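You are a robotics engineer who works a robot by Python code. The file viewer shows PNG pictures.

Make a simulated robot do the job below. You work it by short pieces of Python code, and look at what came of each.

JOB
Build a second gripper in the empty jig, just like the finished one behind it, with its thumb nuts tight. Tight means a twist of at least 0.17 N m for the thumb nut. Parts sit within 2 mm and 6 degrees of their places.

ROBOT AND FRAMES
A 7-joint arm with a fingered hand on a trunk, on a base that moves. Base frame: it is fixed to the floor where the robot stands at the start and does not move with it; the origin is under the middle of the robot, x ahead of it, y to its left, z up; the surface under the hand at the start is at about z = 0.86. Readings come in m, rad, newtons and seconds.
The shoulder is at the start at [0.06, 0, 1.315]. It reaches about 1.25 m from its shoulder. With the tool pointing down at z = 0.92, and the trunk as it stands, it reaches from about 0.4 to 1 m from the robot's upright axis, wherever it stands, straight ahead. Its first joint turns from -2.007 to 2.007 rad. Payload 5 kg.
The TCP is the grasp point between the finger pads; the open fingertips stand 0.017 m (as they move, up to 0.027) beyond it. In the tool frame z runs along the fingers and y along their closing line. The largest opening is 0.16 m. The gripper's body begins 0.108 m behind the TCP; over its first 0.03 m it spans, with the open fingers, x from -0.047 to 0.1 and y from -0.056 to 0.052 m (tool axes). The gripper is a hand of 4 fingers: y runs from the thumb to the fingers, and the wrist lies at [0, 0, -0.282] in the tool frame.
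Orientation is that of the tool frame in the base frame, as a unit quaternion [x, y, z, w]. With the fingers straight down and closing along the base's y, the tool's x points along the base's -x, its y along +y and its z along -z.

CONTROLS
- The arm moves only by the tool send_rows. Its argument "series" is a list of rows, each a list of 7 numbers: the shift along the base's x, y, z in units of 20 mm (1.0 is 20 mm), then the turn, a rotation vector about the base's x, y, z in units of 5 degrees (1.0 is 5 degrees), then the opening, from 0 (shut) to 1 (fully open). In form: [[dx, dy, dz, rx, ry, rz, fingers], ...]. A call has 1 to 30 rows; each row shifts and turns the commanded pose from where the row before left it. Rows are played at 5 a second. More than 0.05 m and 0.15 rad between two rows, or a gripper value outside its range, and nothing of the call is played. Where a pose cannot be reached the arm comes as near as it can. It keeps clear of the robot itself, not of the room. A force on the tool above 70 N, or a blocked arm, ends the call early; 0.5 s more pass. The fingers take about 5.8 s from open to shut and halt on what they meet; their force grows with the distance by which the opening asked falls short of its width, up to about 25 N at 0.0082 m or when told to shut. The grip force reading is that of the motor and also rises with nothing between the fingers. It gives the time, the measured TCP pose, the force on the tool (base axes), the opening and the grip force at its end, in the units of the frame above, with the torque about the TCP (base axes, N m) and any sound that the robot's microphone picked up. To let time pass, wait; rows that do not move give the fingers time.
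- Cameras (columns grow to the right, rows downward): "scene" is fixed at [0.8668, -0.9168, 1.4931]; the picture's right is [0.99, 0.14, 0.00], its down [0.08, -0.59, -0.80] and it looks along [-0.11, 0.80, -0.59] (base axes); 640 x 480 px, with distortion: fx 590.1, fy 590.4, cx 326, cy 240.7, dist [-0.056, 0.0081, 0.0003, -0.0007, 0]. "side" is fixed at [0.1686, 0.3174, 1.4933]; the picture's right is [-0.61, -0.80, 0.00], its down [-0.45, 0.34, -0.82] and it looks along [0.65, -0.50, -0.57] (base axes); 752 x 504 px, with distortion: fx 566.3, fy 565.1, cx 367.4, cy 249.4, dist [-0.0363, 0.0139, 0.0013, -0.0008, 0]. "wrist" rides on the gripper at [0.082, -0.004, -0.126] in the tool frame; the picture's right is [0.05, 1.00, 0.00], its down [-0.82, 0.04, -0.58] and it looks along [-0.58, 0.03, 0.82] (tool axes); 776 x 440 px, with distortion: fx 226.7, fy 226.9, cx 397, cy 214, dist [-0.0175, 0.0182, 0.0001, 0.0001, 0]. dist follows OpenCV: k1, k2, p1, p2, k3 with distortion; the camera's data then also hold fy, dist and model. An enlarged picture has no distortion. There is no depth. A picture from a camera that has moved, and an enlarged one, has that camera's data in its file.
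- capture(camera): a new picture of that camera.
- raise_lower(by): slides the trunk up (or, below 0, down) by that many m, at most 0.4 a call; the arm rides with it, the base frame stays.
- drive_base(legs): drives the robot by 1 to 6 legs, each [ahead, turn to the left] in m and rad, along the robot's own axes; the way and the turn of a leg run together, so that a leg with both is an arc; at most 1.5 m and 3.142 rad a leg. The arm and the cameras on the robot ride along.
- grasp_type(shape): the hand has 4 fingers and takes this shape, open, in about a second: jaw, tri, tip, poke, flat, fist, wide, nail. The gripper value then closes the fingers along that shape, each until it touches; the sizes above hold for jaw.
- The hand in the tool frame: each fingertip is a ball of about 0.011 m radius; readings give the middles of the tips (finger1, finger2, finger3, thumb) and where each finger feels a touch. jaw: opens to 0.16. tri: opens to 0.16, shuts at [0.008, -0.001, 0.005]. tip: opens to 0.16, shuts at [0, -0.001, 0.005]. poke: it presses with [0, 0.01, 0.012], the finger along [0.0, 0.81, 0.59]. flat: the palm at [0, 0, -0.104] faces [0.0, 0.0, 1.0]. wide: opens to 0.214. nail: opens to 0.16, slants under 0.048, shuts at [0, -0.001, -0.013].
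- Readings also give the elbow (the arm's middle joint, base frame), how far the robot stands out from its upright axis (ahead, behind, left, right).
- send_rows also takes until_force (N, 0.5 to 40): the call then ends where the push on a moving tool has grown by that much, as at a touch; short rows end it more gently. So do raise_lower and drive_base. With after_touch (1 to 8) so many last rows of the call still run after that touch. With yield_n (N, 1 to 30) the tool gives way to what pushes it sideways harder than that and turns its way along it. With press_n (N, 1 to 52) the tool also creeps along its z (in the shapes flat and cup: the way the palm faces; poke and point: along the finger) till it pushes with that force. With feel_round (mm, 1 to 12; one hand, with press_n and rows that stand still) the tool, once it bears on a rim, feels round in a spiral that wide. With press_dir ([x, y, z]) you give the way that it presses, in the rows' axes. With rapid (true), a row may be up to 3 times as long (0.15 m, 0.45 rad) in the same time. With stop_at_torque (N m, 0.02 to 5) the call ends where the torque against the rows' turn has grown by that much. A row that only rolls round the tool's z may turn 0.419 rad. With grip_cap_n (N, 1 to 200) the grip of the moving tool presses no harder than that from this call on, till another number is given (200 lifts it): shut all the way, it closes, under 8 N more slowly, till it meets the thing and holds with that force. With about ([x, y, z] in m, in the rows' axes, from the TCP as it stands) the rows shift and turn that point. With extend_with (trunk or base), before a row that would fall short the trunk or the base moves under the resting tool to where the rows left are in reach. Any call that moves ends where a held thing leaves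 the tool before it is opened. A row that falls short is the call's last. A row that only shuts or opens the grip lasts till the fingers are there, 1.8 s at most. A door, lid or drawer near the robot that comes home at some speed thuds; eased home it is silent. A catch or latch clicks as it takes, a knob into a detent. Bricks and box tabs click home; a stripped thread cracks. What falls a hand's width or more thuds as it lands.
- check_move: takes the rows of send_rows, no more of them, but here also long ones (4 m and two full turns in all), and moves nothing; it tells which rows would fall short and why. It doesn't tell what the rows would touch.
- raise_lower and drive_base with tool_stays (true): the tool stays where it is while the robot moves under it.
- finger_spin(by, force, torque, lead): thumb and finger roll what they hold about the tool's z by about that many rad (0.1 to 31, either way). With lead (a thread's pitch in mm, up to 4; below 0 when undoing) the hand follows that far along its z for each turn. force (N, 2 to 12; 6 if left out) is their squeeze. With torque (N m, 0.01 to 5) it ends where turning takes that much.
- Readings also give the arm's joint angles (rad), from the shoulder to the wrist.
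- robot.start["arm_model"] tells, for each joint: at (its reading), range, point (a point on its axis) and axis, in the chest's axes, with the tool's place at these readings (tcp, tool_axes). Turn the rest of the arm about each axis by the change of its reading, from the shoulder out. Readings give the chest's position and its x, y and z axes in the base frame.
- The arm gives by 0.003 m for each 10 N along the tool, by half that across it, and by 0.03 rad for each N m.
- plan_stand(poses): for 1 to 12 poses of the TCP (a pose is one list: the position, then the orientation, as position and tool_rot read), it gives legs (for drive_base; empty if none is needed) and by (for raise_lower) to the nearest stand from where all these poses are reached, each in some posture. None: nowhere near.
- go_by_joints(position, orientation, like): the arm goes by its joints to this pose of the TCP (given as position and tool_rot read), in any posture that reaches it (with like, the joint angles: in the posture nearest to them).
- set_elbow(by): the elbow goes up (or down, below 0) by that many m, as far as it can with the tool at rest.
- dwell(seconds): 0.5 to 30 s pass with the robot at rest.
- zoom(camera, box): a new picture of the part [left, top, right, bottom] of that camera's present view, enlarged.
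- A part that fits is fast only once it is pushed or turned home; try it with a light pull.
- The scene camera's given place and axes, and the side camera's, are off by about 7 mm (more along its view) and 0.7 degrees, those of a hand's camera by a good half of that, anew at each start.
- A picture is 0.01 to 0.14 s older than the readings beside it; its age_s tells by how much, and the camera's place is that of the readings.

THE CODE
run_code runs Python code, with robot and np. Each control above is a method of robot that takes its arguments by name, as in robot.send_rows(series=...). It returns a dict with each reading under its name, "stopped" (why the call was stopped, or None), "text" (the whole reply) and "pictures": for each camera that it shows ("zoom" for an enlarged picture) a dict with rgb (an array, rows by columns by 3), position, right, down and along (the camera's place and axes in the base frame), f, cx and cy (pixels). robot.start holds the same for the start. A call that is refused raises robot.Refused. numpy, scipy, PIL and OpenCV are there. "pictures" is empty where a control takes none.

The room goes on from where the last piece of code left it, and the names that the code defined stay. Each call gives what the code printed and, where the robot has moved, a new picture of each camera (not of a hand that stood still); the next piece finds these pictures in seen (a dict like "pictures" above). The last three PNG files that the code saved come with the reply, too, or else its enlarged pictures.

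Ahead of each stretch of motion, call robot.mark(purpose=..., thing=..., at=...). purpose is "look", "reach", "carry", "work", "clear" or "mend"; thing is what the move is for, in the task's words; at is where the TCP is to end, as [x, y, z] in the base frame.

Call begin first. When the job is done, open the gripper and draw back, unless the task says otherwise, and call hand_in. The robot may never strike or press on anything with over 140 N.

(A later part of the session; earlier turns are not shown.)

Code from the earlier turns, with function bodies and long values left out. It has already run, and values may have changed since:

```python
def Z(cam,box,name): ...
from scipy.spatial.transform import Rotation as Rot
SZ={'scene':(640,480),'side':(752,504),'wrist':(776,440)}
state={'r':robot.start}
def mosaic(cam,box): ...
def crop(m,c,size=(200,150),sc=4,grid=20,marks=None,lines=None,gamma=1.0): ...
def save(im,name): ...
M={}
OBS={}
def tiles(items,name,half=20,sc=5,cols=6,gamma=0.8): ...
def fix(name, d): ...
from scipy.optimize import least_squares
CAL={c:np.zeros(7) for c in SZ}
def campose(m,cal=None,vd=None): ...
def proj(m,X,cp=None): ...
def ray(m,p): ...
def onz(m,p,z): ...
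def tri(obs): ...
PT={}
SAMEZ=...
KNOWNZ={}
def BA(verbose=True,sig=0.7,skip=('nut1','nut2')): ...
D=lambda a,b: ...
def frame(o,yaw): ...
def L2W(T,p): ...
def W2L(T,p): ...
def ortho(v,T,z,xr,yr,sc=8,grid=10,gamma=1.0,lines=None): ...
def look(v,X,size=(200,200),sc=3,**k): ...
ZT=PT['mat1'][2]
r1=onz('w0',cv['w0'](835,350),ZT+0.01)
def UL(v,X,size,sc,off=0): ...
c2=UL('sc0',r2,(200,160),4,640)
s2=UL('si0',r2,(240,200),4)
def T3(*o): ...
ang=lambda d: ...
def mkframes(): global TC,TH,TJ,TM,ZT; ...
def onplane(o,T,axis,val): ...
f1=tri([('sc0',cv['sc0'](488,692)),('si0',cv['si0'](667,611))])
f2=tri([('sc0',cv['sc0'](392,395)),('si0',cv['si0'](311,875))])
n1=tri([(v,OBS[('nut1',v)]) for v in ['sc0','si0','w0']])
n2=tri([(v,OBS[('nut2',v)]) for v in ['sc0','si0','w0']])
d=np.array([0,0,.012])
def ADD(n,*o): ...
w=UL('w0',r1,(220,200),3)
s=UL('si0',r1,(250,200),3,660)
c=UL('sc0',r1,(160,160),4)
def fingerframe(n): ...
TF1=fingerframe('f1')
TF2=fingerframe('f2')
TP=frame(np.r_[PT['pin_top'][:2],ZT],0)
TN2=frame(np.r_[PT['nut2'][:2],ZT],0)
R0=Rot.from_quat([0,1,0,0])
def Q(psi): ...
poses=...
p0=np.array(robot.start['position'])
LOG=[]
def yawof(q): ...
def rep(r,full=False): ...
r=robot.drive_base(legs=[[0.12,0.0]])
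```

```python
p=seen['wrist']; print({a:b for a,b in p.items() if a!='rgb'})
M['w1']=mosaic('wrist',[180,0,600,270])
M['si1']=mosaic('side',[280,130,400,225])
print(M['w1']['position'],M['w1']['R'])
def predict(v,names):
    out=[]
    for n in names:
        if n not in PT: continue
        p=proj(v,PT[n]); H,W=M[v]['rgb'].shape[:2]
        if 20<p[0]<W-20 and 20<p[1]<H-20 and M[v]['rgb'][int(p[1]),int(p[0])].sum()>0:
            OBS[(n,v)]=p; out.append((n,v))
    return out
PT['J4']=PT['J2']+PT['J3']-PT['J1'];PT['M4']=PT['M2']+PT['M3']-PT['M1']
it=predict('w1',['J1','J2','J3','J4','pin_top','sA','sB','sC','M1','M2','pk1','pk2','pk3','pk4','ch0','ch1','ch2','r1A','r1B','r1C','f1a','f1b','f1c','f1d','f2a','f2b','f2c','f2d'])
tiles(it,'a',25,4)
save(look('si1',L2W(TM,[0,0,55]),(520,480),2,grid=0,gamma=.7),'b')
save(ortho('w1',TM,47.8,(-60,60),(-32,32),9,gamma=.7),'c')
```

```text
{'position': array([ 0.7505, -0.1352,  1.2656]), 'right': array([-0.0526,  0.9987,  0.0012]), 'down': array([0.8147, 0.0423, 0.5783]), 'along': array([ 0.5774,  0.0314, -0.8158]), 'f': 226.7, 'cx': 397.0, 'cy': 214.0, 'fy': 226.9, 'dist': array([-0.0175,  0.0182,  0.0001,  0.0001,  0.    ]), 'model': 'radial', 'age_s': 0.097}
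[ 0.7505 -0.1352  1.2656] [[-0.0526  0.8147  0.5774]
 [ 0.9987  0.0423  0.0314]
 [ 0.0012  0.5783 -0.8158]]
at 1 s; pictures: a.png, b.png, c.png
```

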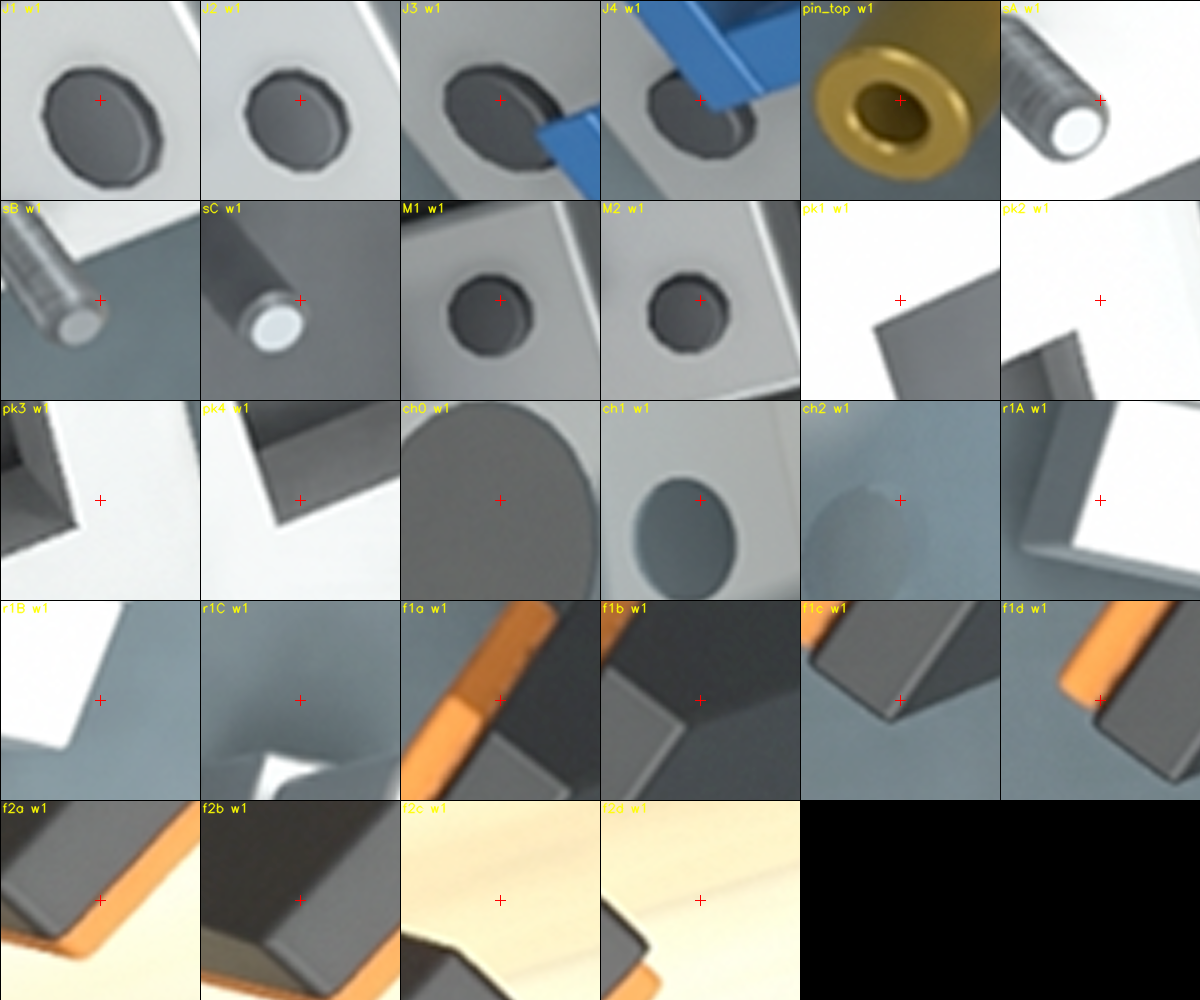

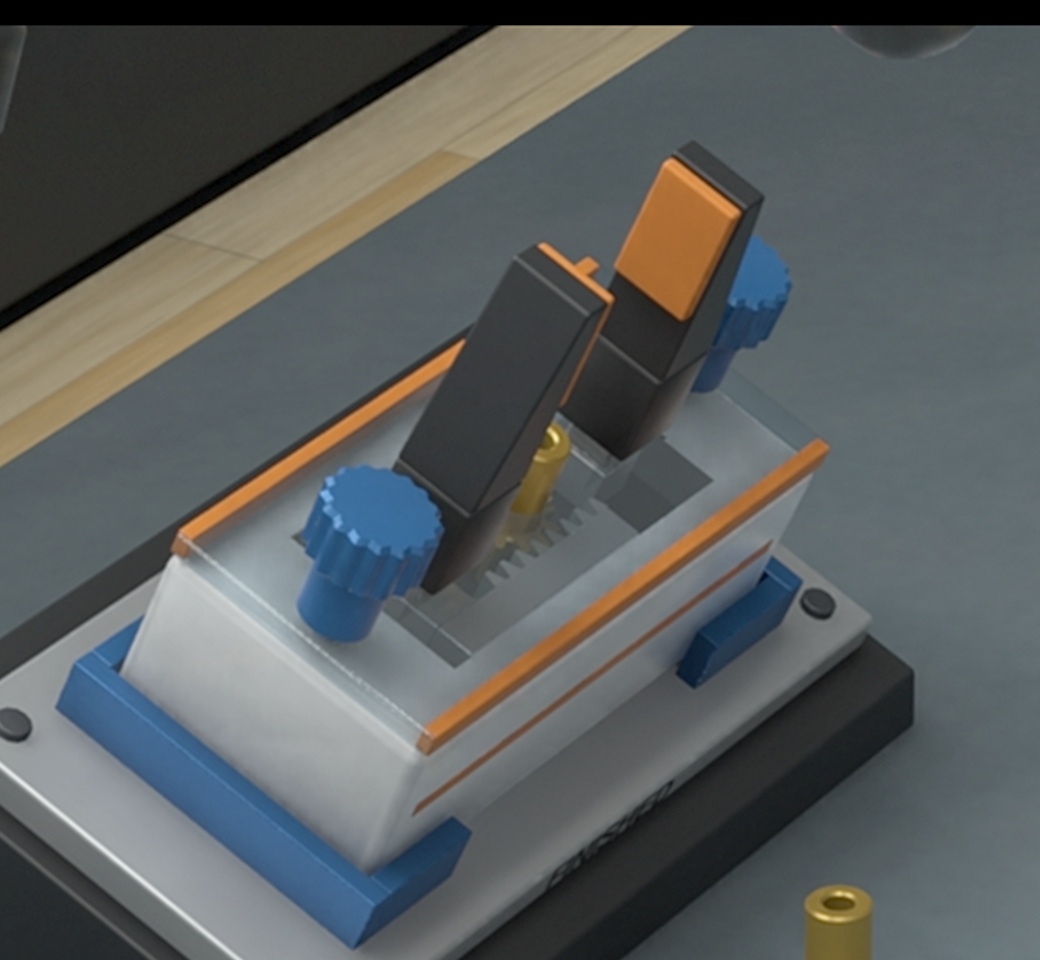

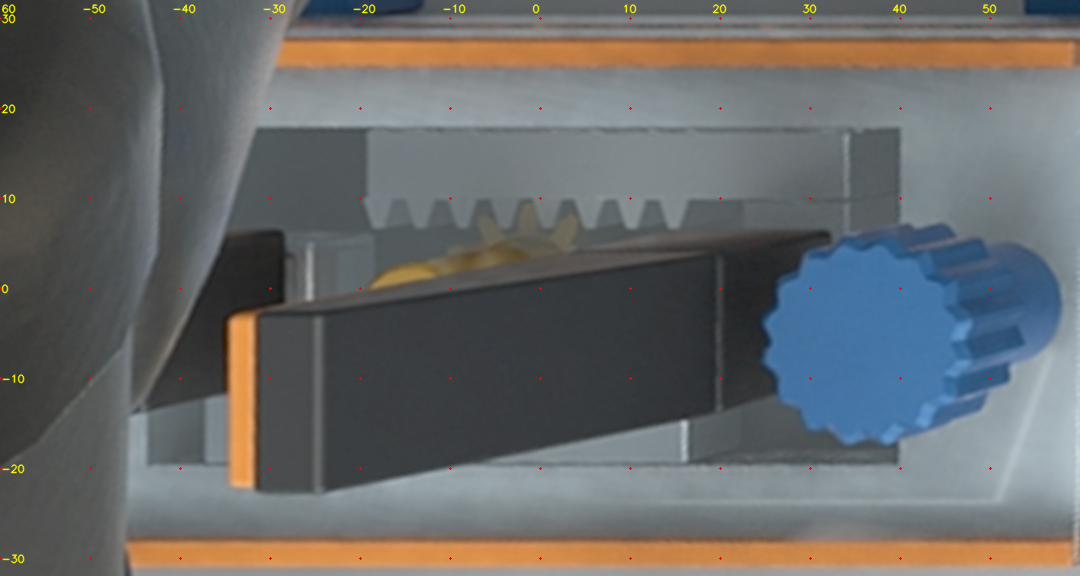

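```python
fix('a',[(96,127),(292,121),(498,119),(696,116),(889,114),(1077,132),(79,327),(275,328),(486,317),(685,315),(873,327),(1077,330),(79,526),(277,526),(686,540),(1071,544),(66,749),(267,753),(494,730),(686,724),(888,719),(1095,720),(58,938),(266,940),(457,948),(648,946)])
del OBS[('ch0','w1')],OBS[('ch2','w1')]
import inspect
VS=np.array([.0015]*3+[.0008]*3)
DIST=[]
def BA(verbose=True,sig=0.5,skip=()):
    names=sorted({k[0] for k in OBS if k[0] not in skip})
    names=[n for n in names if sum(k[0]==n for k in OBS)>=2]
    wv=sorted({k[1] for k in OBS if M[k[1]]['cam']=='wrist'})
    cams=list(SZ)
    def init(n):
        if n in PT: return PT[n]
        return tri([(k[1],OBS[k]) for k in OBS if k[0]==n])
    x0=np.r_[np.concatenate([CAL[c] for c in cams]),np.concatenate([M[v].get('vd',np.zeros(6)) for v in wv]),np.concatenate([init(n) for n in names])]
    o=21+6*len(wv)
    views=sorted({k[1] for k in OBS})
    idx={v:[(names.index(k[0]),OBS[k],k[0]) for k in OBS if k[1]==v and k[0] in names] for v in views}
    ii={v:[a[0] for a in idx[v]] for v in views}; uu={v:np.array([a[1] for a in idx[v]]) for v in views}
    def res(x,rep=False):
        P=x[o:].reshape(-1,3); out=[]
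        for v in views:
            if not idx[v]: continue
            m=M[v]; i=cams.index(m['cam'])
            cp=campose(m,x[7*i:7*i+7],x[21+6*wv.index(v):27+6*wv.index(v)] if v in wv else np.zeros(6))
            X=P[ii[v]]
            e=proj(m,X,cp)-uu[v]
            ppm=cp[2]/((X-cp[0])@cp[1][:,2])/1000
            if rep: print(v,'rms %.2f'%np.sqrt((e**2).mean()),[(a[2],np.round(b,1).tolist()) for a,b in zip(idx[v],e) if np.abs(b).max()>1.5])
            out.append((e/np.sqrt(sig**2*.6+(0.07*ppm[:,None])**2)).ravel())
        for i,c in enumerate(cams):
            s=0.6 if c=='wrist' else 1
            out.append(x[7*i:7*i+7]/np.array([.008*s]*3+[.004*s,.004*s,.007*s,0.003]))
        out.append((x[21:o].reshape(-1,6)/VS).ravel())
        for g in SAMEZ:
            g=[names.index(n) for n in g if n in names]
            if len(g)>1: out.append((P[g,2]-P[g,2].mean())/0.0001)
        for n,(z,s) in KNOWNZ.items():
            if n in names: out.append([(P[names.index(n),2]-z)/s])
        for a,b,dd,s in DIST: out.append([(np.linalg.norm(P[names.index(a)]-P[names.index(b)])-dd)/s])
        return np.concatenate(out)
    s=least_squares(res,x0,x_scale=0.001,loss='soft_l1',f_scale=2.0,max_nfev=30)
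    x=s.x; res(x,verbose)
    cov=np.linalg.pinv(s.jac.T@s.jac); sd=np.sqrt(np.diag(cov))
    for i,c in enumerate(cams):
        CAL[c]=x[7*i:7*i+7]
        if verbose: print(c,np.round(CAL[c]*1000,2),np.round(sd[7*i:7*i+7]*1000,2))
    for i,v in enumerate(wv):
        M[v]['vd']=x[21+6*i:27+6*i]
        if verbose: print(v,np.round(M[v]['vd']*1000,2))
    for i,n in enumerate(names):
        PT[n]=x[o+3*i:o+3*i+3]
        if verbose and n in ('J1','sC','mat1','ch0'): print(n,np.round(PT[n]*1000,1),np.round(sd[o+3*i:o+3*i+3]*1000,1))
    print(D('J1','J2'),D('J1','J3'),D('sA','sB'))
SAMEZ+= [['nut1','nut2'],['f1a','f1b','f1c','f1d','f2a','f2b','f2c','f2d'],['r1A','r1B','r2A','r2B']]
BA(); mkframes()
CMD={'p':np.array([0.8318,-0.1305,1.1402]),'R':Q(0),'g':1.0}
def path(wps,psi=None,g=None,v=0.04,w=7.5,rnd=0.05,turn=(0,1),gw=(0,1),Rt=None,nmin=1):
    # smooth rows through waypoints
    P=[CMD['p']]+[np.array(a,float) for a in wps]
    pts=[P[0]]
    for i in range(1,len(P)-1):
        a=P[i-1]-P[i];b=P[i+1]-P[i];la=np.linalg.norm(a);lb=np.linalg.norm(b)
        A=P[i]+a/la*min(rnd,la*.5);B=P[i]+b/lb*min(rnd,lb*.5)
        for t in np.linspace(0,1,15): pts.append((1-t)**2*A+2*t*(1-t)*P[i]+t*t*B)
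    pts.append(P[-1]); pts=np.array(pts)
    s=np.r_[0,np.cumsum(np.linalg.norm(np.diff(pts,axis=0),axis=1)+1e-9)]; L=s[-1]
    dpsi=0 if psi is None else psi-CMD.get('psi',0)
    g0=CMD['g']; g1=g0 if g is None else g
    for n in range(nmin,200):
        t=np.linspace(0,1,n+1); vel=np.minimum(1,np.minimum(np.arange(n)+1,n-np.arange(n))/3.0); u=np.r_[0,np.cumsum(vel)]/vel.sum()
        X=np.array([np.interp(u*L,s,pts[:,k]) for k in range(3)]).T
        a=np.clip((u-turn[0])/(turn[1]-turn[0]),0,1)
        if np.linalg.norm(np.diff(X,axis=0),axis=1).max()<=v and np.abs(np.diff(a)*dpsi).max()<=w: break
    G=g0+(g1-g0)*np.clip((t-gw[0])/(gw[1]-gw[0]),0,1)
    rt=np.zeros(2) if Rt is None else np.array(Rt)
    return [list((X[i+1]-X[i])/.02)+list((a[i+1]-a[i])*np.r_[rt,dpsi]/5)+[float(G[i+1])] for i in range(n)]
def send(rows,full=False,**k):
    for i in range(0,len(rows),30):
        ch=rows[i:i+30]
        r=robot.send_rows(series=[[float(x) for x in a] for a in ch],**k)
        A=np.array(ch); CMD['p']=CMD['p']+A[:,:3].sum(0)*.02; CMD['psi']=CMD.get('psi',0)+A[:,5].sum()*5; CMD['g']=A[-1,6]
        rep(r,full); LOG[-1]['cmd']=(CMD['p'].copy(),CMD['psi'])
        print('   cmd',np.round(CMD['p']*1000,1),round(CMD['psi'],2),'rows',len(ch))
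        if r['stopped']: break
    return r
h=TH[:3,3]; print(h,ang(TH[:,0]))
rows=path([[h[0],h[1],ZT+0.14],[h[0],h[1],ZT+0.085]],psi=ang(TH[:,0]),g=0.085/0.16,v=0.028,turn=(0,0.85),gw=(0,0.85))
r=send(rows,True)
```

```text
sc0 rms 0.29 []
si0 rms 0.29 []
w0 rms 0.30 []
w1 rms 0.38 []
scene [ -1.37 -12.64  -0.14  -2.33   5.     2.5   -2.23] [0.5  2.28 1.7  3.08 2.98 4.87 2.19]
side [-10.48   2.1    3.24   0.86  -0.63   0.44  -0.36] [0.53 2.32 1.66 2.81 2.45 4.73 2.01]
wrist [ 1.61  2.73  4.38  1.12  1.44 -1.7   0.43] [1.51 1.94 2.49 2.11 2.   2.88 1.83]
w0 [-1.37 -0.05  1.02 -0.43  0.18  0.23]
w1 [ 1.59  0.31 -0.59  0.57 -0.02 -0.3 ]
J1 [ 803.8 -311.6  871.7] [2.5 2.4 3.3]
ch0 [ 738.2 -108.6  881. ] [2.4 2.2 3.3]
mat1 [562.9  12.2 862. ] [2.5 2.3 3.4]
sC [910.3  45.3 908. ] [2.8 2.5 3.2]
71.69 161.19 111.58
[0.9103 0.0453 0.862 ] 30.459512165666563
time: 4.5
position: [0.9082, 0.0445, 0.947]
tool_rot: [-0.265, 0.964, 0.001, 0.001]
wrist_force: [-0.4, -1.3, -0.2]
wrist_torque: [0.02, 0.05, 0.02]
opening: 0.0858
finger_force: 0.0
shape: jaw
fingertips: [[0.0297, 0.0527, 0.0052], [-0.0002, 0.0526, 0.0058], [-0.0303, 0.0526, 0.0059], [-0.0007, -0.0563, 0.0046]]
joint angles: [0.223, 0.981, 0.414, 1.59, -0.553, 0.688, -1.644]
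elbow: [0.6102, -0.076, 1.5604]
joints allow a turn about the tool's z of: [5.76, -1.745]
trunk travel left (down, up): [-0.67, 0.32]
robot x, y, heading: [0.1192, -0.0007, 0.007]
stands out: [0.856, 0.31, 0.35, 0.35]
chest position: [0.1205, 0.0, 1.3149]
chest axes: [[1.0, 0.002, -0.0001], [-0.002, 1.0, 0.0], [0.0001, 0.0, 1.0]]
   cmd [910.3  45.3 947. ] 30.46 rows 13
at 4 s; pictures: scene, wrist, side
```

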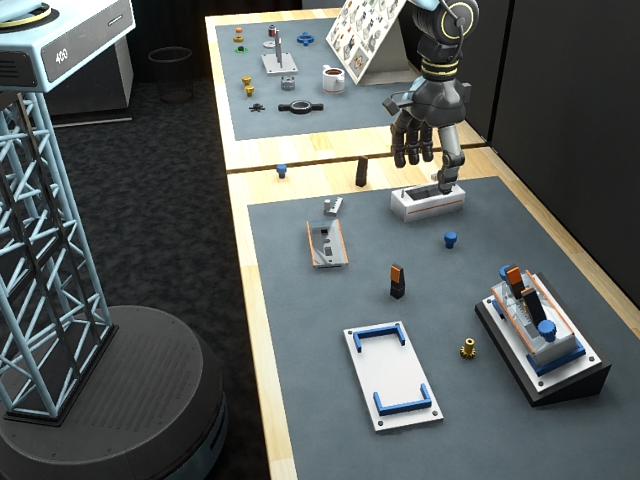

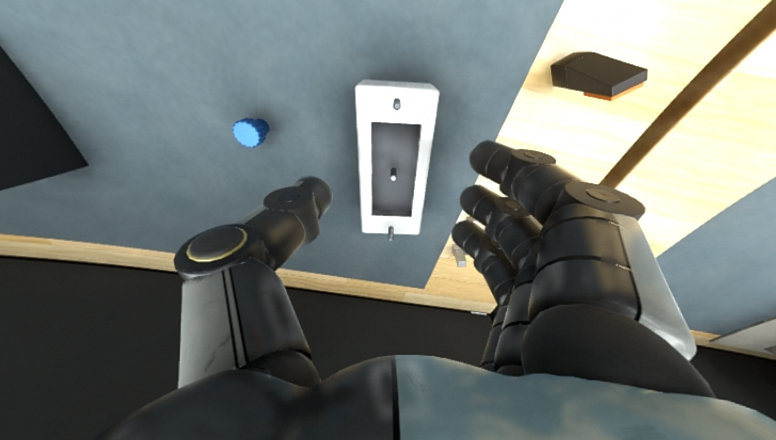

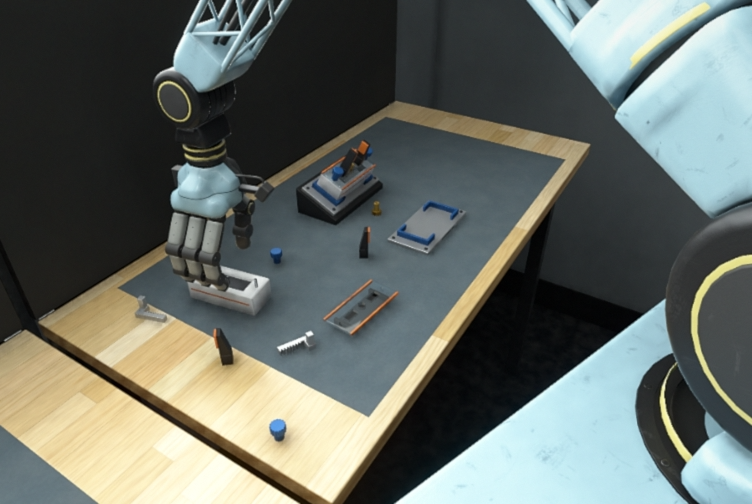

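```python
M['w2']=mosaic('wrist',[215,40,665,300])
print(M['w2']['position'],M['w2']['R'])
it=predict('w2',['sA','sB','sC','pk1','pk2','pk3','pk4','mat2','f2a','f2b','f2c','f2d','r2p1','r2p2','r2p3','r2p4'])
tiles(it,'a',40,3,cols=5)
tiles(predict('w2',['nut1']),'b',110,2,cols=1)
```

```text
[ 0.8395 -0.      1.0726] [[-0.5539  0.6789  0.4819]
 [ 0.8326  0.452   0.3202]
 [-0.0004  0.5785 -0.8156]]
at 4 s; pictures: a.png, b.png
```

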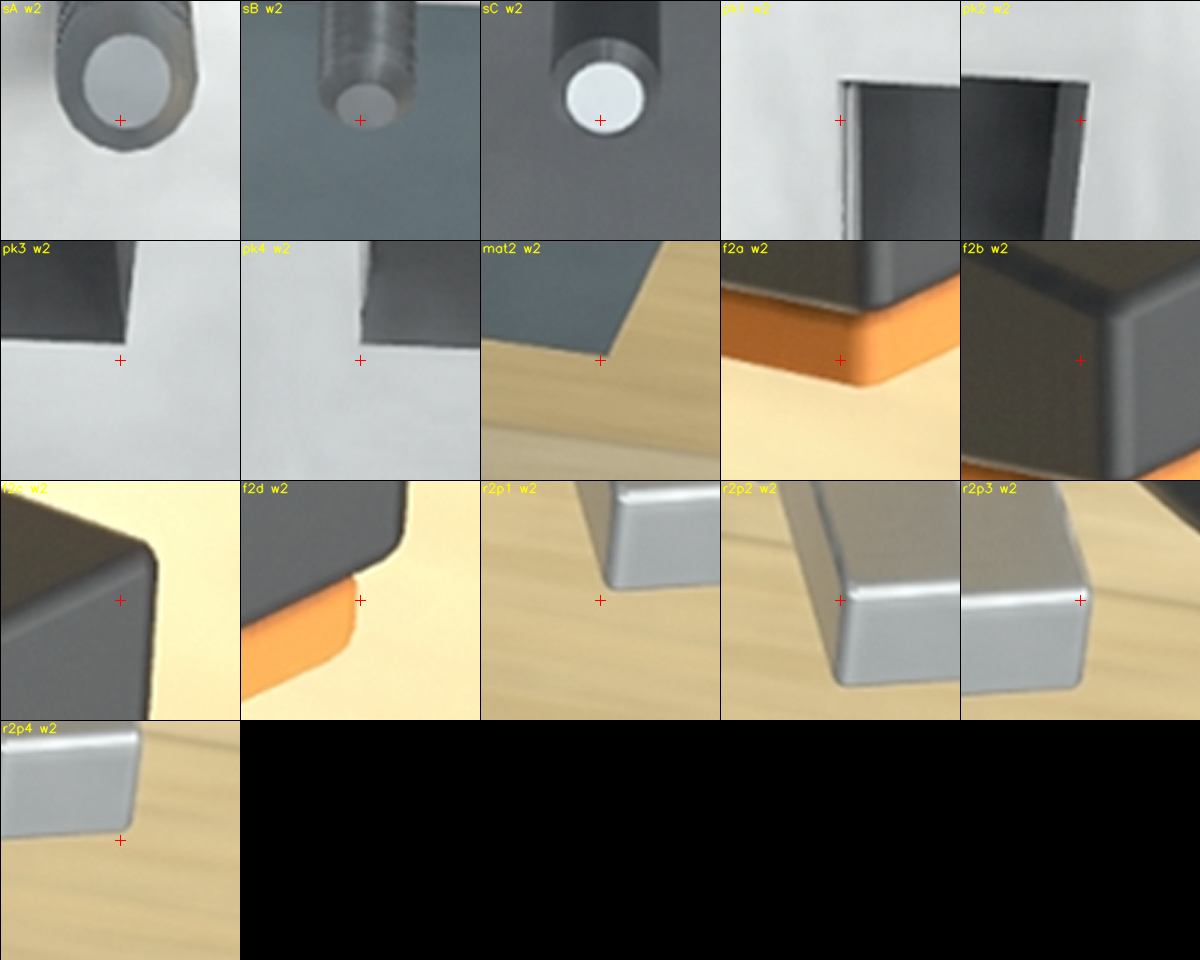

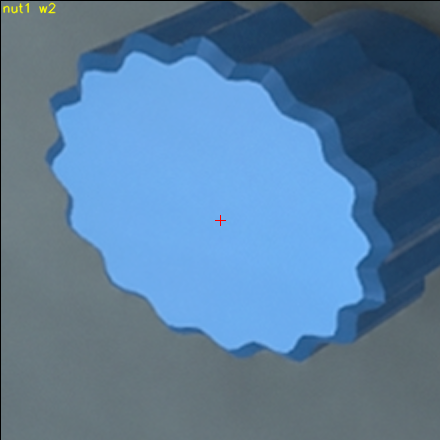

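```python
fix('a',[(126,81),(367,106),(605,97),(840,79),(1090,84),(125,343),(361,343),(607,355),(876,312),(1118,312),(154,552),(399,548),(611,588),(846,592),(1089,591),(130,829)])
fix('b',[(214,203)])
BA(); mkframes()
def box_around(cam,X,h):
    m=M['sc0'] if cam=='scene' else M['si0']
    p=proj(m,X)/6; return [p[0]-h[0],p[1]-h[1],p[0]+h[0],p[1]+h[1]]
tcp=np.array(state['r']['position'])
M['sc']=mosaic('scene',box_around('scene',tcp,(50,38))); M['si']=mosaic('side',box_around('side',tcp,(60,40)))
def sphere(v,X,r=0.011):
    C=campose(M[v])[0]; d=X-C; d/=np.linalg.norm(d); a=np.cross(d,[0.1,0.2,1]);a/=np.linalg.norm(a);b=np.cross(d,a)
    t=np.linspace(0,2*np.pi,41); P=proj(v,X+r*(np.outer(np.cos(t),a)+np.outer(np.sin(t),b)))
    return list(zip(P[:-1],P[1:]))
# nominal camera in tool frame
RCT=np.array([[0.0523,0.9986,0.0],[-0.815,0.0427,-0.5779],[-0.5771,0.0302,0.8161]]).T
Rs=[Rot.from_quat(M[v]['q']).as_matrix().T@M[v]['R'] for v in ['w0','w1','w2']]
print(np.mean(Rs,0).T,[Rot.from_quat(M[v]['q']).inv().apply(M[v]['position']-M[v]['tcp']) for v in ['w0','w1','w2']])
PCT=np.array([0.082,-0.0043,-0.1255])
U,_,Vt=np.linalg.svd(RCT);RCT=U@Vt
def toolpose(v):
    m=M[v]; C,R,f=campose(m); c=CAL['wrist']
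    Rn=R@Rot.from_rotvec(c[:3]).as_matrix().T; Cn=C-Rn@c[3:6]
    Rt=Rn@RCT.T; T=np.eye(4);T[:3,:3]=Rt;T[:3,3]=Cn-Rt@PCT; return T
def showT(T): 
    psi,t=yawof(Rot.from_matrix(T[:3,:3]).as_quat()); print('tool',np.round(T[:3,3]*1000,2),'psi %.2f'%psi,t.round(2))
T=toolpose('w2'); showT(T)
tips=L2W(T,np.array(state['r']['fingertips'])*1000)
save(crop(M['w2'],proj('w2',tips.mean(0))+[-150,0],(1500,700),0.9,0,lines=sum([sphere('w2',X) for X in tips],[]),gamma=.6),'a')
save(np.hstack([crop(M[v],proj(v,tcp),(600,400),1.2,0,lines=sum([sphere(v,X) for X in tips],[]),gamma=.6) for v in ['sc','si']]),'b')
```

```text
sc0 rms 0.32 [('f2b', [0.1, -1.5])]
si0 rms 0.30 []
w0 rms 0.31 []
w1 rms 0.36 []
w2 rms 0.32 []
scene [ -1.31 -12.77  -0.28  -2.59   5.17   3.3   -2.1 ] [0.46 2.11 1.58 2.98 2.63 4.13 2.14]
side [-10.58   1.94   3.1    2.01  -1.39   2.33  -0.28] [0.52 2.16 1.53 1.99 2.19 3.16 1.91]
wrist [ 2.1   3.    4.5   0.01  1.47 -1.58  0.33] [1.2  1.75 2.28 1.61 1.74 2.52 1.55]
w0 [-1.68 -0.12  0.77 -0.46  0.12  0.24]
w1 [ 1.33  0.22 -0.84  0.58 -0.28 -0.41]
w2 [ 0.45  0.17  0.47 -0.1   0.32  0.1 ]
J1 [ 803.5 -312.3  872.4] [1.9 2.  2.9]
ch0 [ 738.  -109.7  881.7] [1.6 1.6 2.9]
mat1 [563.1  10.8 862.8] [1.5 1.5 2.9]
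sC [909.7  43.9 908.7] [1.9 1.7 2.8]
71.53 160.84 111.33
[[ 0.0518  0.9987 -0.0001]
 [-0.815   0.0423 -0.5779]
 [-0.5771  0.03    0.816 ]] [array([ 0.0816, -0.0043, -0.1245]), array([ 0.0807, -0.0057, -0.1254]), array([ 0.0815, -0.003 , -0.1258])]
tool [908.23  45.59 947.23] psi 30.62 [ 0.01 -0.02]
at 4 s; pictures: a.png, b.png
```

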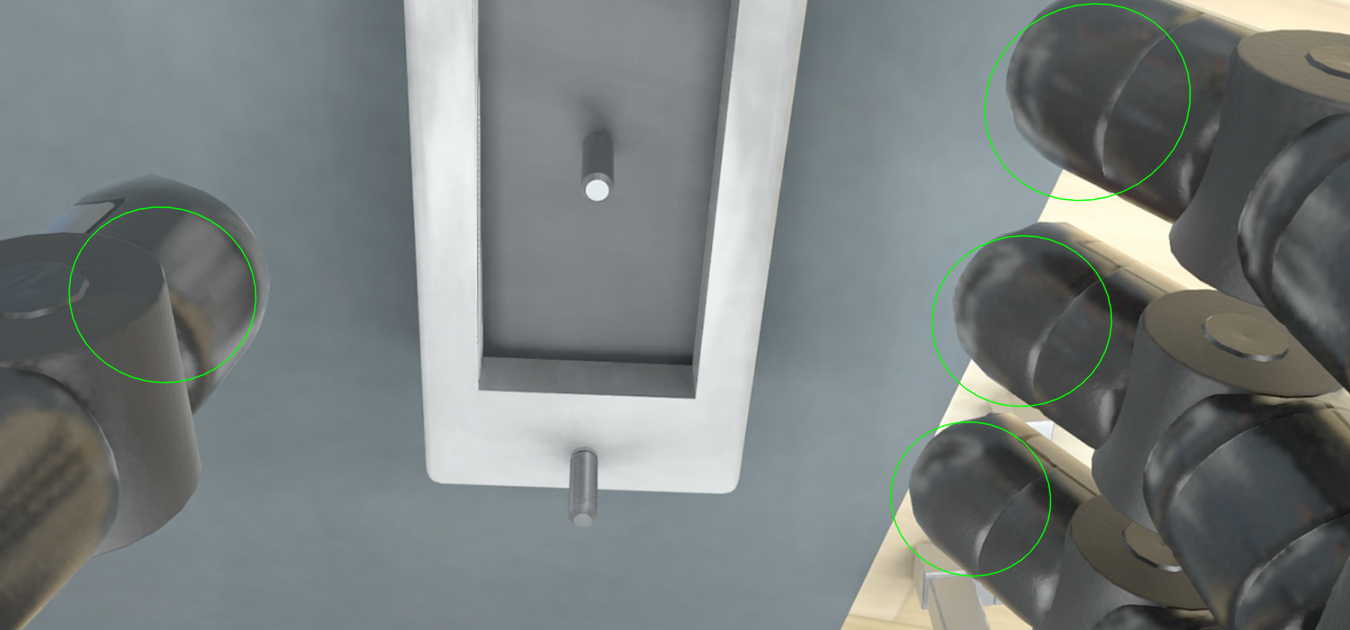

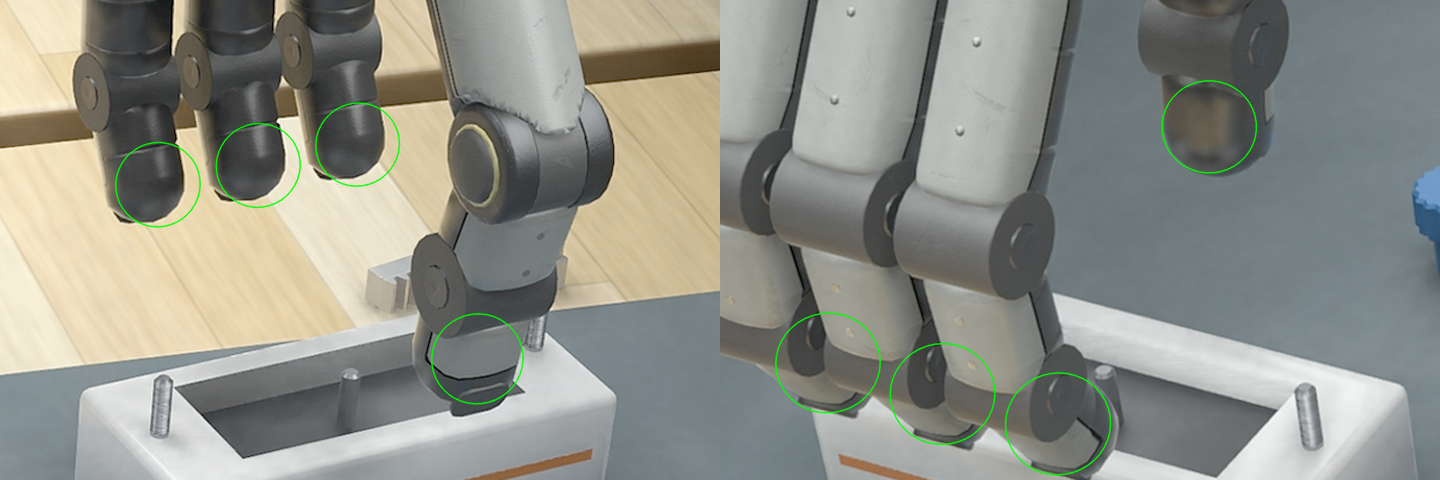

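```python
from scipy.ndimage import map_coordinates, gaussian_filter1d
def edge_along(m,p,n,h,pol=0,sm=1.0):
    t=np.arange(-h,h+.01,0.25); P=p+np.outer(t,n); tg=np.array([-n[1],n[0]])
    x0,y0=np.maximum(0,P.min(0)-6).astype(int); x1,y1=(P.max(0)+6).astype(int)
    sub=m['rgb'][y0:y1,x0:x1].astype(np.float32)
    if sub.size==0: return p,0
    v=np.mean([[map_coordinates(sub[...,c],[(P+tg*k)[:,1]-y0,(P+tg*k)[:,0]-x0],order=1,mode='nearest') for c in range(3)] for k in (-1.5,0,1.5)],0)
    g=gaussian_filter1d(v,4*sm,axis=1,order=1)*4
    gg=np.sqrt((g**2).mean(0)) if pol==0 else g.mean(0)*pol
    i=np.argmax(gg); return P[i],gg[i]
SIL=[]
off0=np.array([2.5,2,0.])
tipsL=np.array([[30,52.6,5.7],[0,52.6,5.7],[-30,52.6,5.7],[0,-56.3,4.4]])
spec=[('w2',0,(150,235)),('w2',1,(170,235)),('w2',2,(150,235)),('w2',3,(-90,20)),('sc',0,(-10,85)),('sc',1,(-10,85)),('sc',2,(-10,85)),('si',3,(70,180))]
for v,i,(a0,a1) in spec:
    r=.0105 if i<3 else .0125
    X=L2W(T,tipsL[i]+off0); c=proj(v,X)
    for a,b in sphere(v,X,r):
        for p in (a,(a+b)/2):
            n=(p-c)/np.linalg.norm(p-c); an=np.degrees(np.arctan2(n[1],n[0]))
            if (an-a0)%360<=a1-a0:
                q,g=edge_along(M[v],p,n,np.linalg.norm(p-c)*.2,pol=1); SIL.append((v,i,q))
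def rs(x):
    o=[]
    for v,i,q in SIL:
        C,d=ray(v,q); X=L2W(T,tipsL[i]+x[:3])-C
        o.append(np.linalg.norm(X-d*(X@d))*1000-(x[3] if i<3 else x[4]))
    return np.array(o)
s=least_squares(rs,[2.5,2,0,10.5,12.5],loss='soft_l1',f_scale=.2); print(s.x,np.std(s.fun))
def sph(v): return sum([sphere(v,L2W(T,tipsL[i]+s.x[:3]),(s.x[3] if i<3 else s.x[4])/1000) for i in range(4)],[])
save(crop(M['w2'],proj('w2',tips.mean(0))+[-150,-30],(1500,700),0.9,0,lines=sph('w2'),marks=[q for v,i,q in SIL if v=='w2'],gamma=.6),'a')
save(np.hstack([crop(M[v],proj(v,tcp),(600,400),1.2,0,lines=sph(v),marks=[q for u,i,q in SIL if v==u],gamma=.6) for v in ['sc','si']]),'b')
```

```text
[ 2.5623  0.7629 -0.9722  9.8317 11.8707] 0.1912056731449285
at 4 s; pictures: a.png, b.png
```

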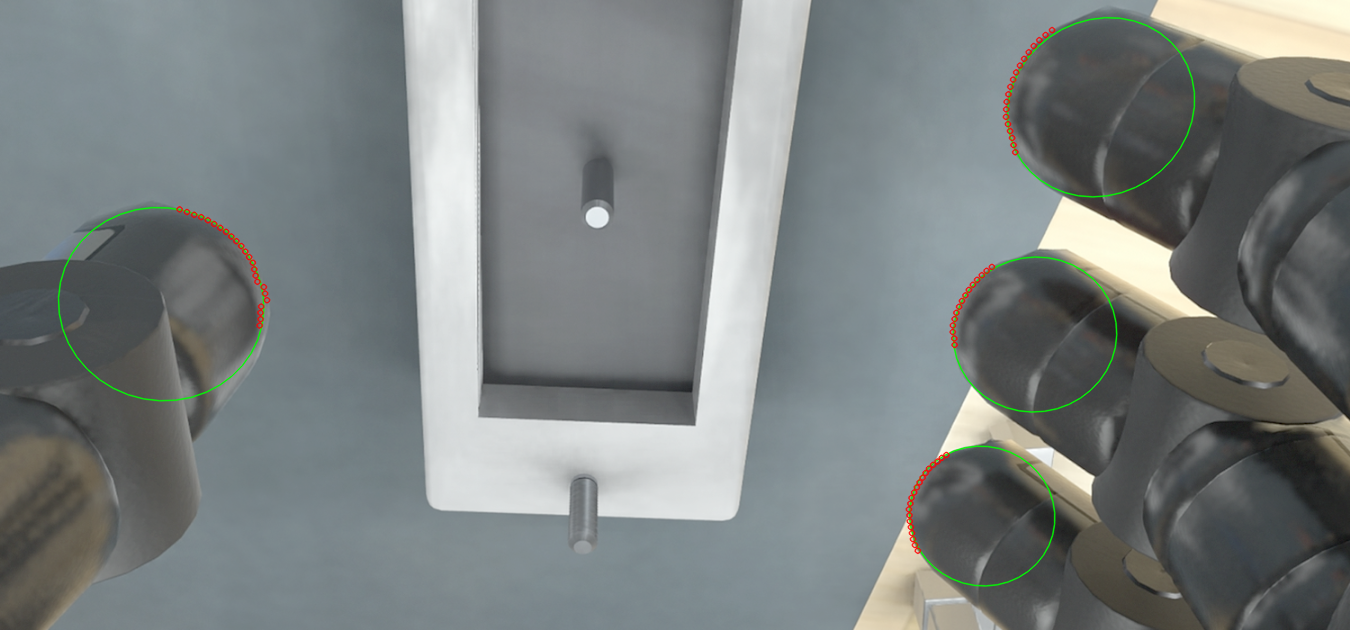

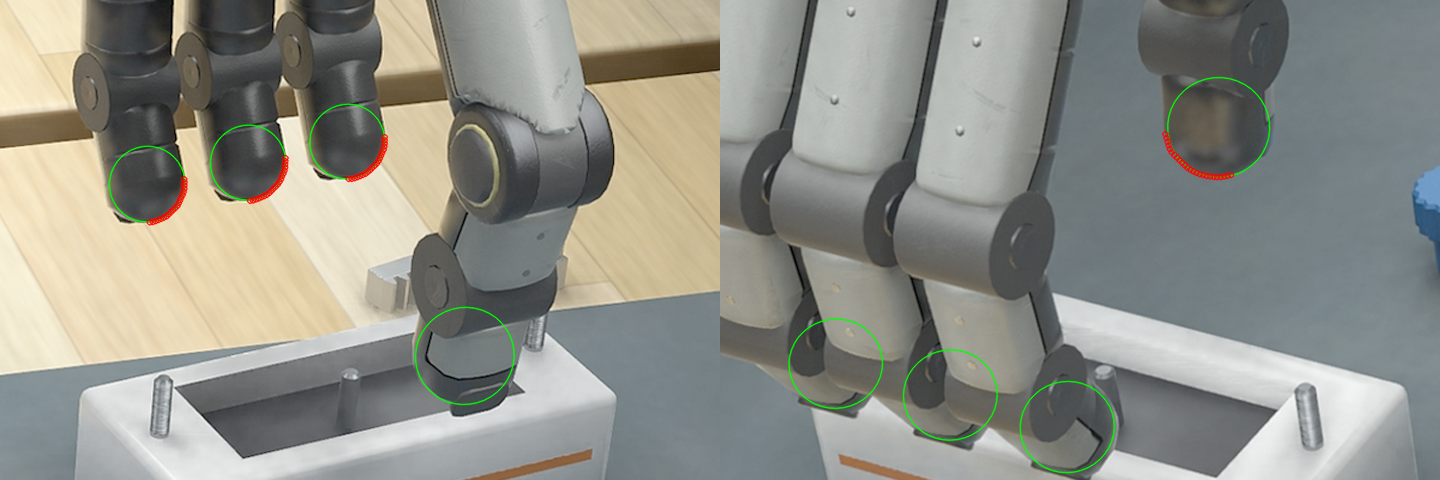

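```python
WPRIOR=CAL['wrist'][3:6]-RCT.T@s.x[:3]/1000
print(WPRIOR)
BASRC='''
def BA(verbose=True,sig=0.5,skip=()):
    names=sorted({k[0] for k in OBS if k[0] not in skip})
    names=[n for n in names if sum(k[0]==n for k in OBS)>=2]
    wv=sorted({k[1] for k in OBS if M[k[1]]['cam']=='wrist'})
    cams=list(SZ)
    def init(n):
        if n in PT: return PT[n]
        return tri([(k[1],OBS[k]) for k in OBS if k[0]==n])
    x0=np.r_[np.concatenate([CAL[c] for c in cams]),np.concatenate([M[v].get('vd',np.zeros(6)) for v in wv]),np.concatenate([init(n) for n in names])]
    o=21+6*len(wv)
    views=sorted({k[1] for k in OBS})
    idx={v:[(names.index(k[0]),OBS[k],k[0]) for k in OBS if k[1]==v and k[0] in names] for v in views}
    ii={v:[a[0] for a in idx[v]] for v in views}; uu={v:np.array([a[1] for a in idx[v]]) for v in views}
    def res(x,rep=False):
        P=x[o:].reshape(-1,3); out=[]
        for v in views:
            if not idx[v]: continue
            m=M[v]; i=cams.index(m['cam'])
            cp=campose(m,x[7*i:7*i+7],x[21+6*wv.index(v):27+6*wv.index(v)] if v in wv else np.zeros(6))
            X=P[ii[v]]
            e=proj(m,X,cp)-uu[v]
            ppm=cp[2]/((X-cp[0])@cp[1][:,2])/1000
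            if rep: print(v,'rms %.2f'%np.sqrt((e**2).mean()),[(a[2],np.round(b,1).tolist()) for a,b in zip(idx[v],e) if np.abs(b).max()>1.5])
            out.append((e/np.sqrt(sig**2*.6+(0.07*ppm[:,None])**2)).ravel())
        for i,c in enumerate(cams):
            if c=='wrist': out.append((x[7*i:7*i+7]-np.r_[0,0,0,WPRIOR,0])/np.array([.005]*3+[.0003]*3+[.002]))
            else: out.append(x[7*i:7*i+7]/np.array([.008]*3+[.004,.004,.007,0.002]))
        out.append((x[21:o].reshape(-1,6)/VS).ravel())
        for g in SAMEZ:
            g=[names.index(n) for n in g if n in names]
            if len(g)>1: out.append((P[g,2]-P[g,2].mean())/0.0001)
        for n,(z,s) in KNOWNZ.items():
            if n in names: out.append([(P[names.index(n),2]-z)/s])
        for a,b,dd,s in DIST: out.append([(np.linalg.norm(P[names.index(a)]-P[names.index(b)])-dd)/s])
        return np.concatenate(out)
    s=least_squares(res,x0,x_scale=0.001,loss='soft_l1',f_scale=2.0,max_nfev=40)
    x=s.x; res(x,verbose)
    cov=np.linalg.pinv(s.jac.T@s.jac); sd=np.sqrt(np.diag(cov))
    for i,c in enumerate(cams):
        CAL[c]=x[7*i:7*i+7]
        if verbose: print(c,np.round(CAL[c]*1000,2),np.round(sd[7*i:7*i+7]*1000,2))
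    for i,v in enumerate(wv):
        M[v]['vd']=x[21+6*i:27+6*i]
        if verbose: print(v,np.round(M[v]['vd']*1000,2))
    for i,n in enumerate(names):
        PT[n]=x[o+3*i:o+3*i+3]
        if verbose and n in ('J1','sC','mat1','ch0'): print(n,np.round(PT[n]*1000,1),np.round(sd[o+3*i:o+3*i+3]*1000,1))
    print(D('J1','J2'),D('J1','J3'),D('sA','sB'))
'''
exec(BASRC)
BA(); mkframes()
T=toolpose('w2'); showT(T); print(TH[:3,3],ang(TH[:,0]),W2L(T,TH[:3,3]))
```

```text
[-0.0009  0.003   0.0007]
sc0 rms 0.32 [('f2b', [0.2, -1.5])]
si0 rms 0.30 []
w0 rms 0.31 []
w1 rms 0.36 []
w2 rms 0.32 []
scene [ -1.22 -13.18  -0.63   0.15   6.8    1.21  -1.55] [0.44 1.96 1.47 2.15 1.08 3.13 1.68]
side [-10.63   1.55   2.73   1.17  -1.6    3.02  -0.26] [0.5  2.02 1.41 1.76 0.87 2.7  1.52]
wrist [ 2.28  3.35  4.04 -0.87  2.94  0.63 -0.2 ] [1.17 1.66 2.14 0.3  0.3  0.3  1.29]
w0 [-1.64 -0.07  0.77 -0.15  0.07  0.07]
w1 [ 1.29  0.27 -0.84  0.96 -0.18 -0.47]
w2 [ 0.46  0.09  0.41 -0.59 -0.07  0.07]
J1 [ 806.1 -312.9  870.9] [0.9 1.  1.1]
ch0 [ 740.3 -110.   880.2] [0.7 0.6 1.1]
mat1 [565.   10.7 861.3] [0.9 0.8 1.2]
sC [912.3  44.  907.2] [0.9 0.8 1. ]
71.67 161.17 111.53
tool [908.23  44.98 947.03] psi 30.62 [ 0.01 -0.02]
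[0.9123 0.044  0.8613] 30.537377757992655 [-3.0259 -2.9022 85.7766]
at 4 s; pictures: none, as the robot has not moved
```

```python
def sync(T):
    CMD['p']=T[:3,3].copy(); CMD['psi']=yawof(Rot.from_matrix(T[:3,:3]).as_quat())[0]
def tcp_for(X,psi,off):  # TCP position that puts tool-frame point off (mm) on X
    return np.array(X)-Q(psi).apply(np.array(off)/1000.)
sync(T)
psi=ang(TH[:,0]); tgt=tcp_for(TH[:3,3],psi,[0,-0.9,32])
robot.mark(purpose='reach',thing='gripper housing',at=tgt.tolist())
r=send(path([tgt+[0,0,.025],tgt],psi=psi,g=0.070/0.16,v=0.012,gw=(0.3,1)))
r=send([[0,0,0,0,0,0,0.045/0.16]],True)
```

```text
t 6.4 pos [913.   45.5 893.7] psi 30.60 tilt [ 0.14 -0.08] F [-0.5, -0.1, 0.2] T [-0.02, 0.04, 0.0] open 0.0688 grip 0.1 stopped None {"joints allow a turn about the tool's z of": [5.76, -1.745]}
   cmd [911.9  44.8 893.3] 30.54 rows 7
time: 7.7
position: [0.9123, 0.0448, 0.8938]
tool_rot: [-0.265, 0.964, 0.001, 0.001]
wrist_force: [-0.2, -0.4, -0.8]
mean force: [0.15, -0.13, -0.08]
wrist_torque: [0.01, 0.04, 0.02]
opening: 0.0533
finger_force: 24.9
shape: jaw
fingertips: [[0.0299, 0.0379, 0.0062], [-0.0002, 0.0381, 0.0067], [-0.0307, 0.037, 0.007], [0.0003, -0.0378, 0.0041]]
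touch: [[0.0306, 0.0303, 0.0062], [-0.0009, 0.029, 0.0053], [-0.0296, 0.029, 0.0059], [-0.0001, -0.0295, 0.0043]]
joint angles: [0.201, 1.065, 0.382, 1.548, -0.576, 0.641, -1.632]
elbow: [0.6283, -0.0748, 1.5218]
joints allow a turn about the tool's z of: [5.76, -1.745]
trunk travel left (down, up): [-0.67, 0.32]
robot x, y, heading: [0.1192, -0.0007, 0.007]
stands out: [0.861, 0.31, 0.35, 0.35]
chest position: [0.1207, 0.0001, 1.3148]
chest axes: [[1.0, 0.0019, -0.0002], [-0.0019, 1.0, 0.0], [0.0002, 0.0, 1.0]]
   cmd [911.9  44.8 893.3] 30.54 rows 1
at 8 s; pictures: scene, wrist, side
```

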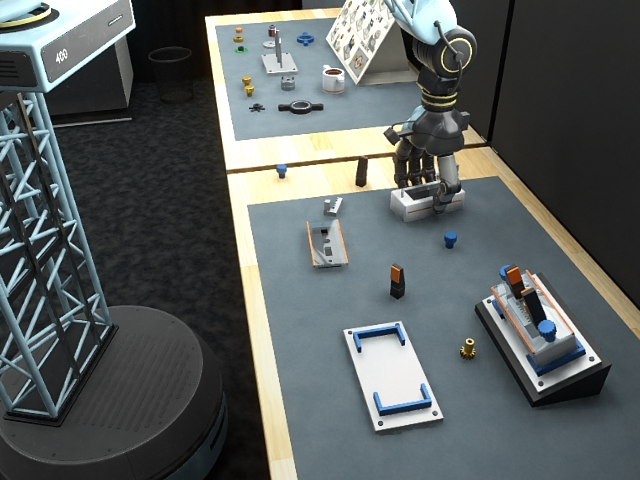

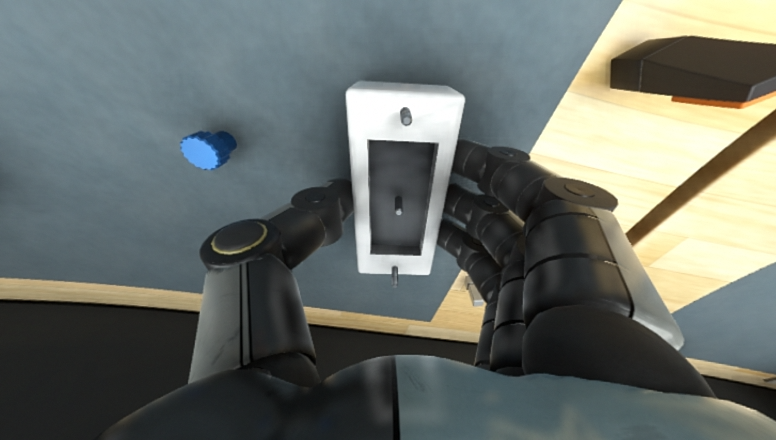

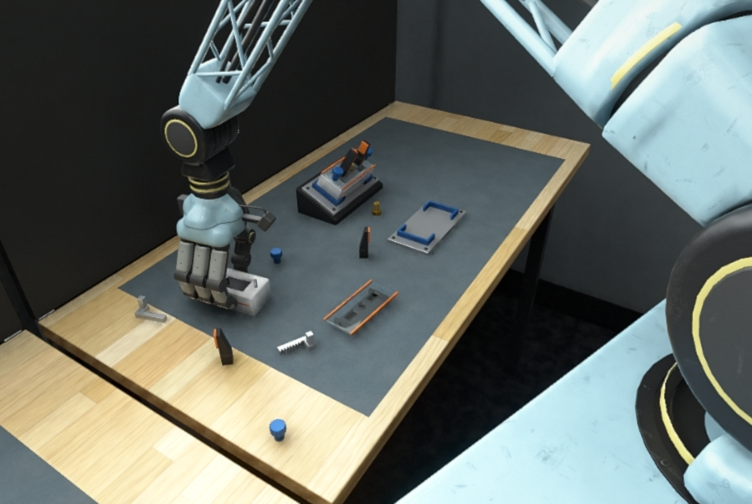

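```python
M['w3']=mosaic('wrist',[170,70,500,335])
HM={n:W2L(TH,PT[n]) for n in ['sA','sB','sC','pk1','pk2','pk3','pk4']}; print(HM)
PSJ=ang(TJ[:,0])-180
j=TJ[:3,3]
robot.mark(purpose='carry',thing='gripper housing',at=(j+[0,0,.040]).tolist())
r=send(path([CMD['p']+[0,0,.105],j+[0,0,.137],j+[0,0,.032+.030]],psi=PSJ,v=0.032,rnd=0.06,turn=(0.1,0.85)))
print(r['fingertips'],r.get('touch'))
```

```text
{'sA': array([-55.7654,  -0.    ,  57.1048]), 'sB': array([55.7654, -0.    , 57.124 ]), 'sC': array([-0.1104, -0.0252, 45.9856]), 'pk1': array([-41.7194, -18.6919,  40.3585]), 'pk2': array([-41.6468,  18.8614,  40.2848]), 'pk3': array([41.7388, 18.8676, 40.2868]), 'pk4': array([ 41.76  , -18.7614,  40.2738])}
t 9.5 pos [901.3 -68.8 997.5] psi -2.86 tilt [0. 0.] F [0.1, -0.9, -0.4] T [0.04, 0.0, -0.01] open 0.044 grip 0.1 stopped stopped in row 8: the held thing left the tool; the commanded pose is now the measured one {"joints allow a turn about the tool's z of": [5.411, -2.094], 'heard': 'thud', 'stopped in row 8': 'the held thing left the tool; the commanded pose is now the measured one'}
   cmd [ 867.8 -376.   923.3] -69.62 rows 20
[[0.03, 0.0329, 0.0068], [0.0004, 0.0321, 0.0057], [-0.0297, 0.0324, 0.0058], [-0.0001, -0.0337, 0.0035]] None
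at 10 s; pictures: scene, wrist, side, 168_zoom.png, 169_zoom.png, 170_zoom.png
```

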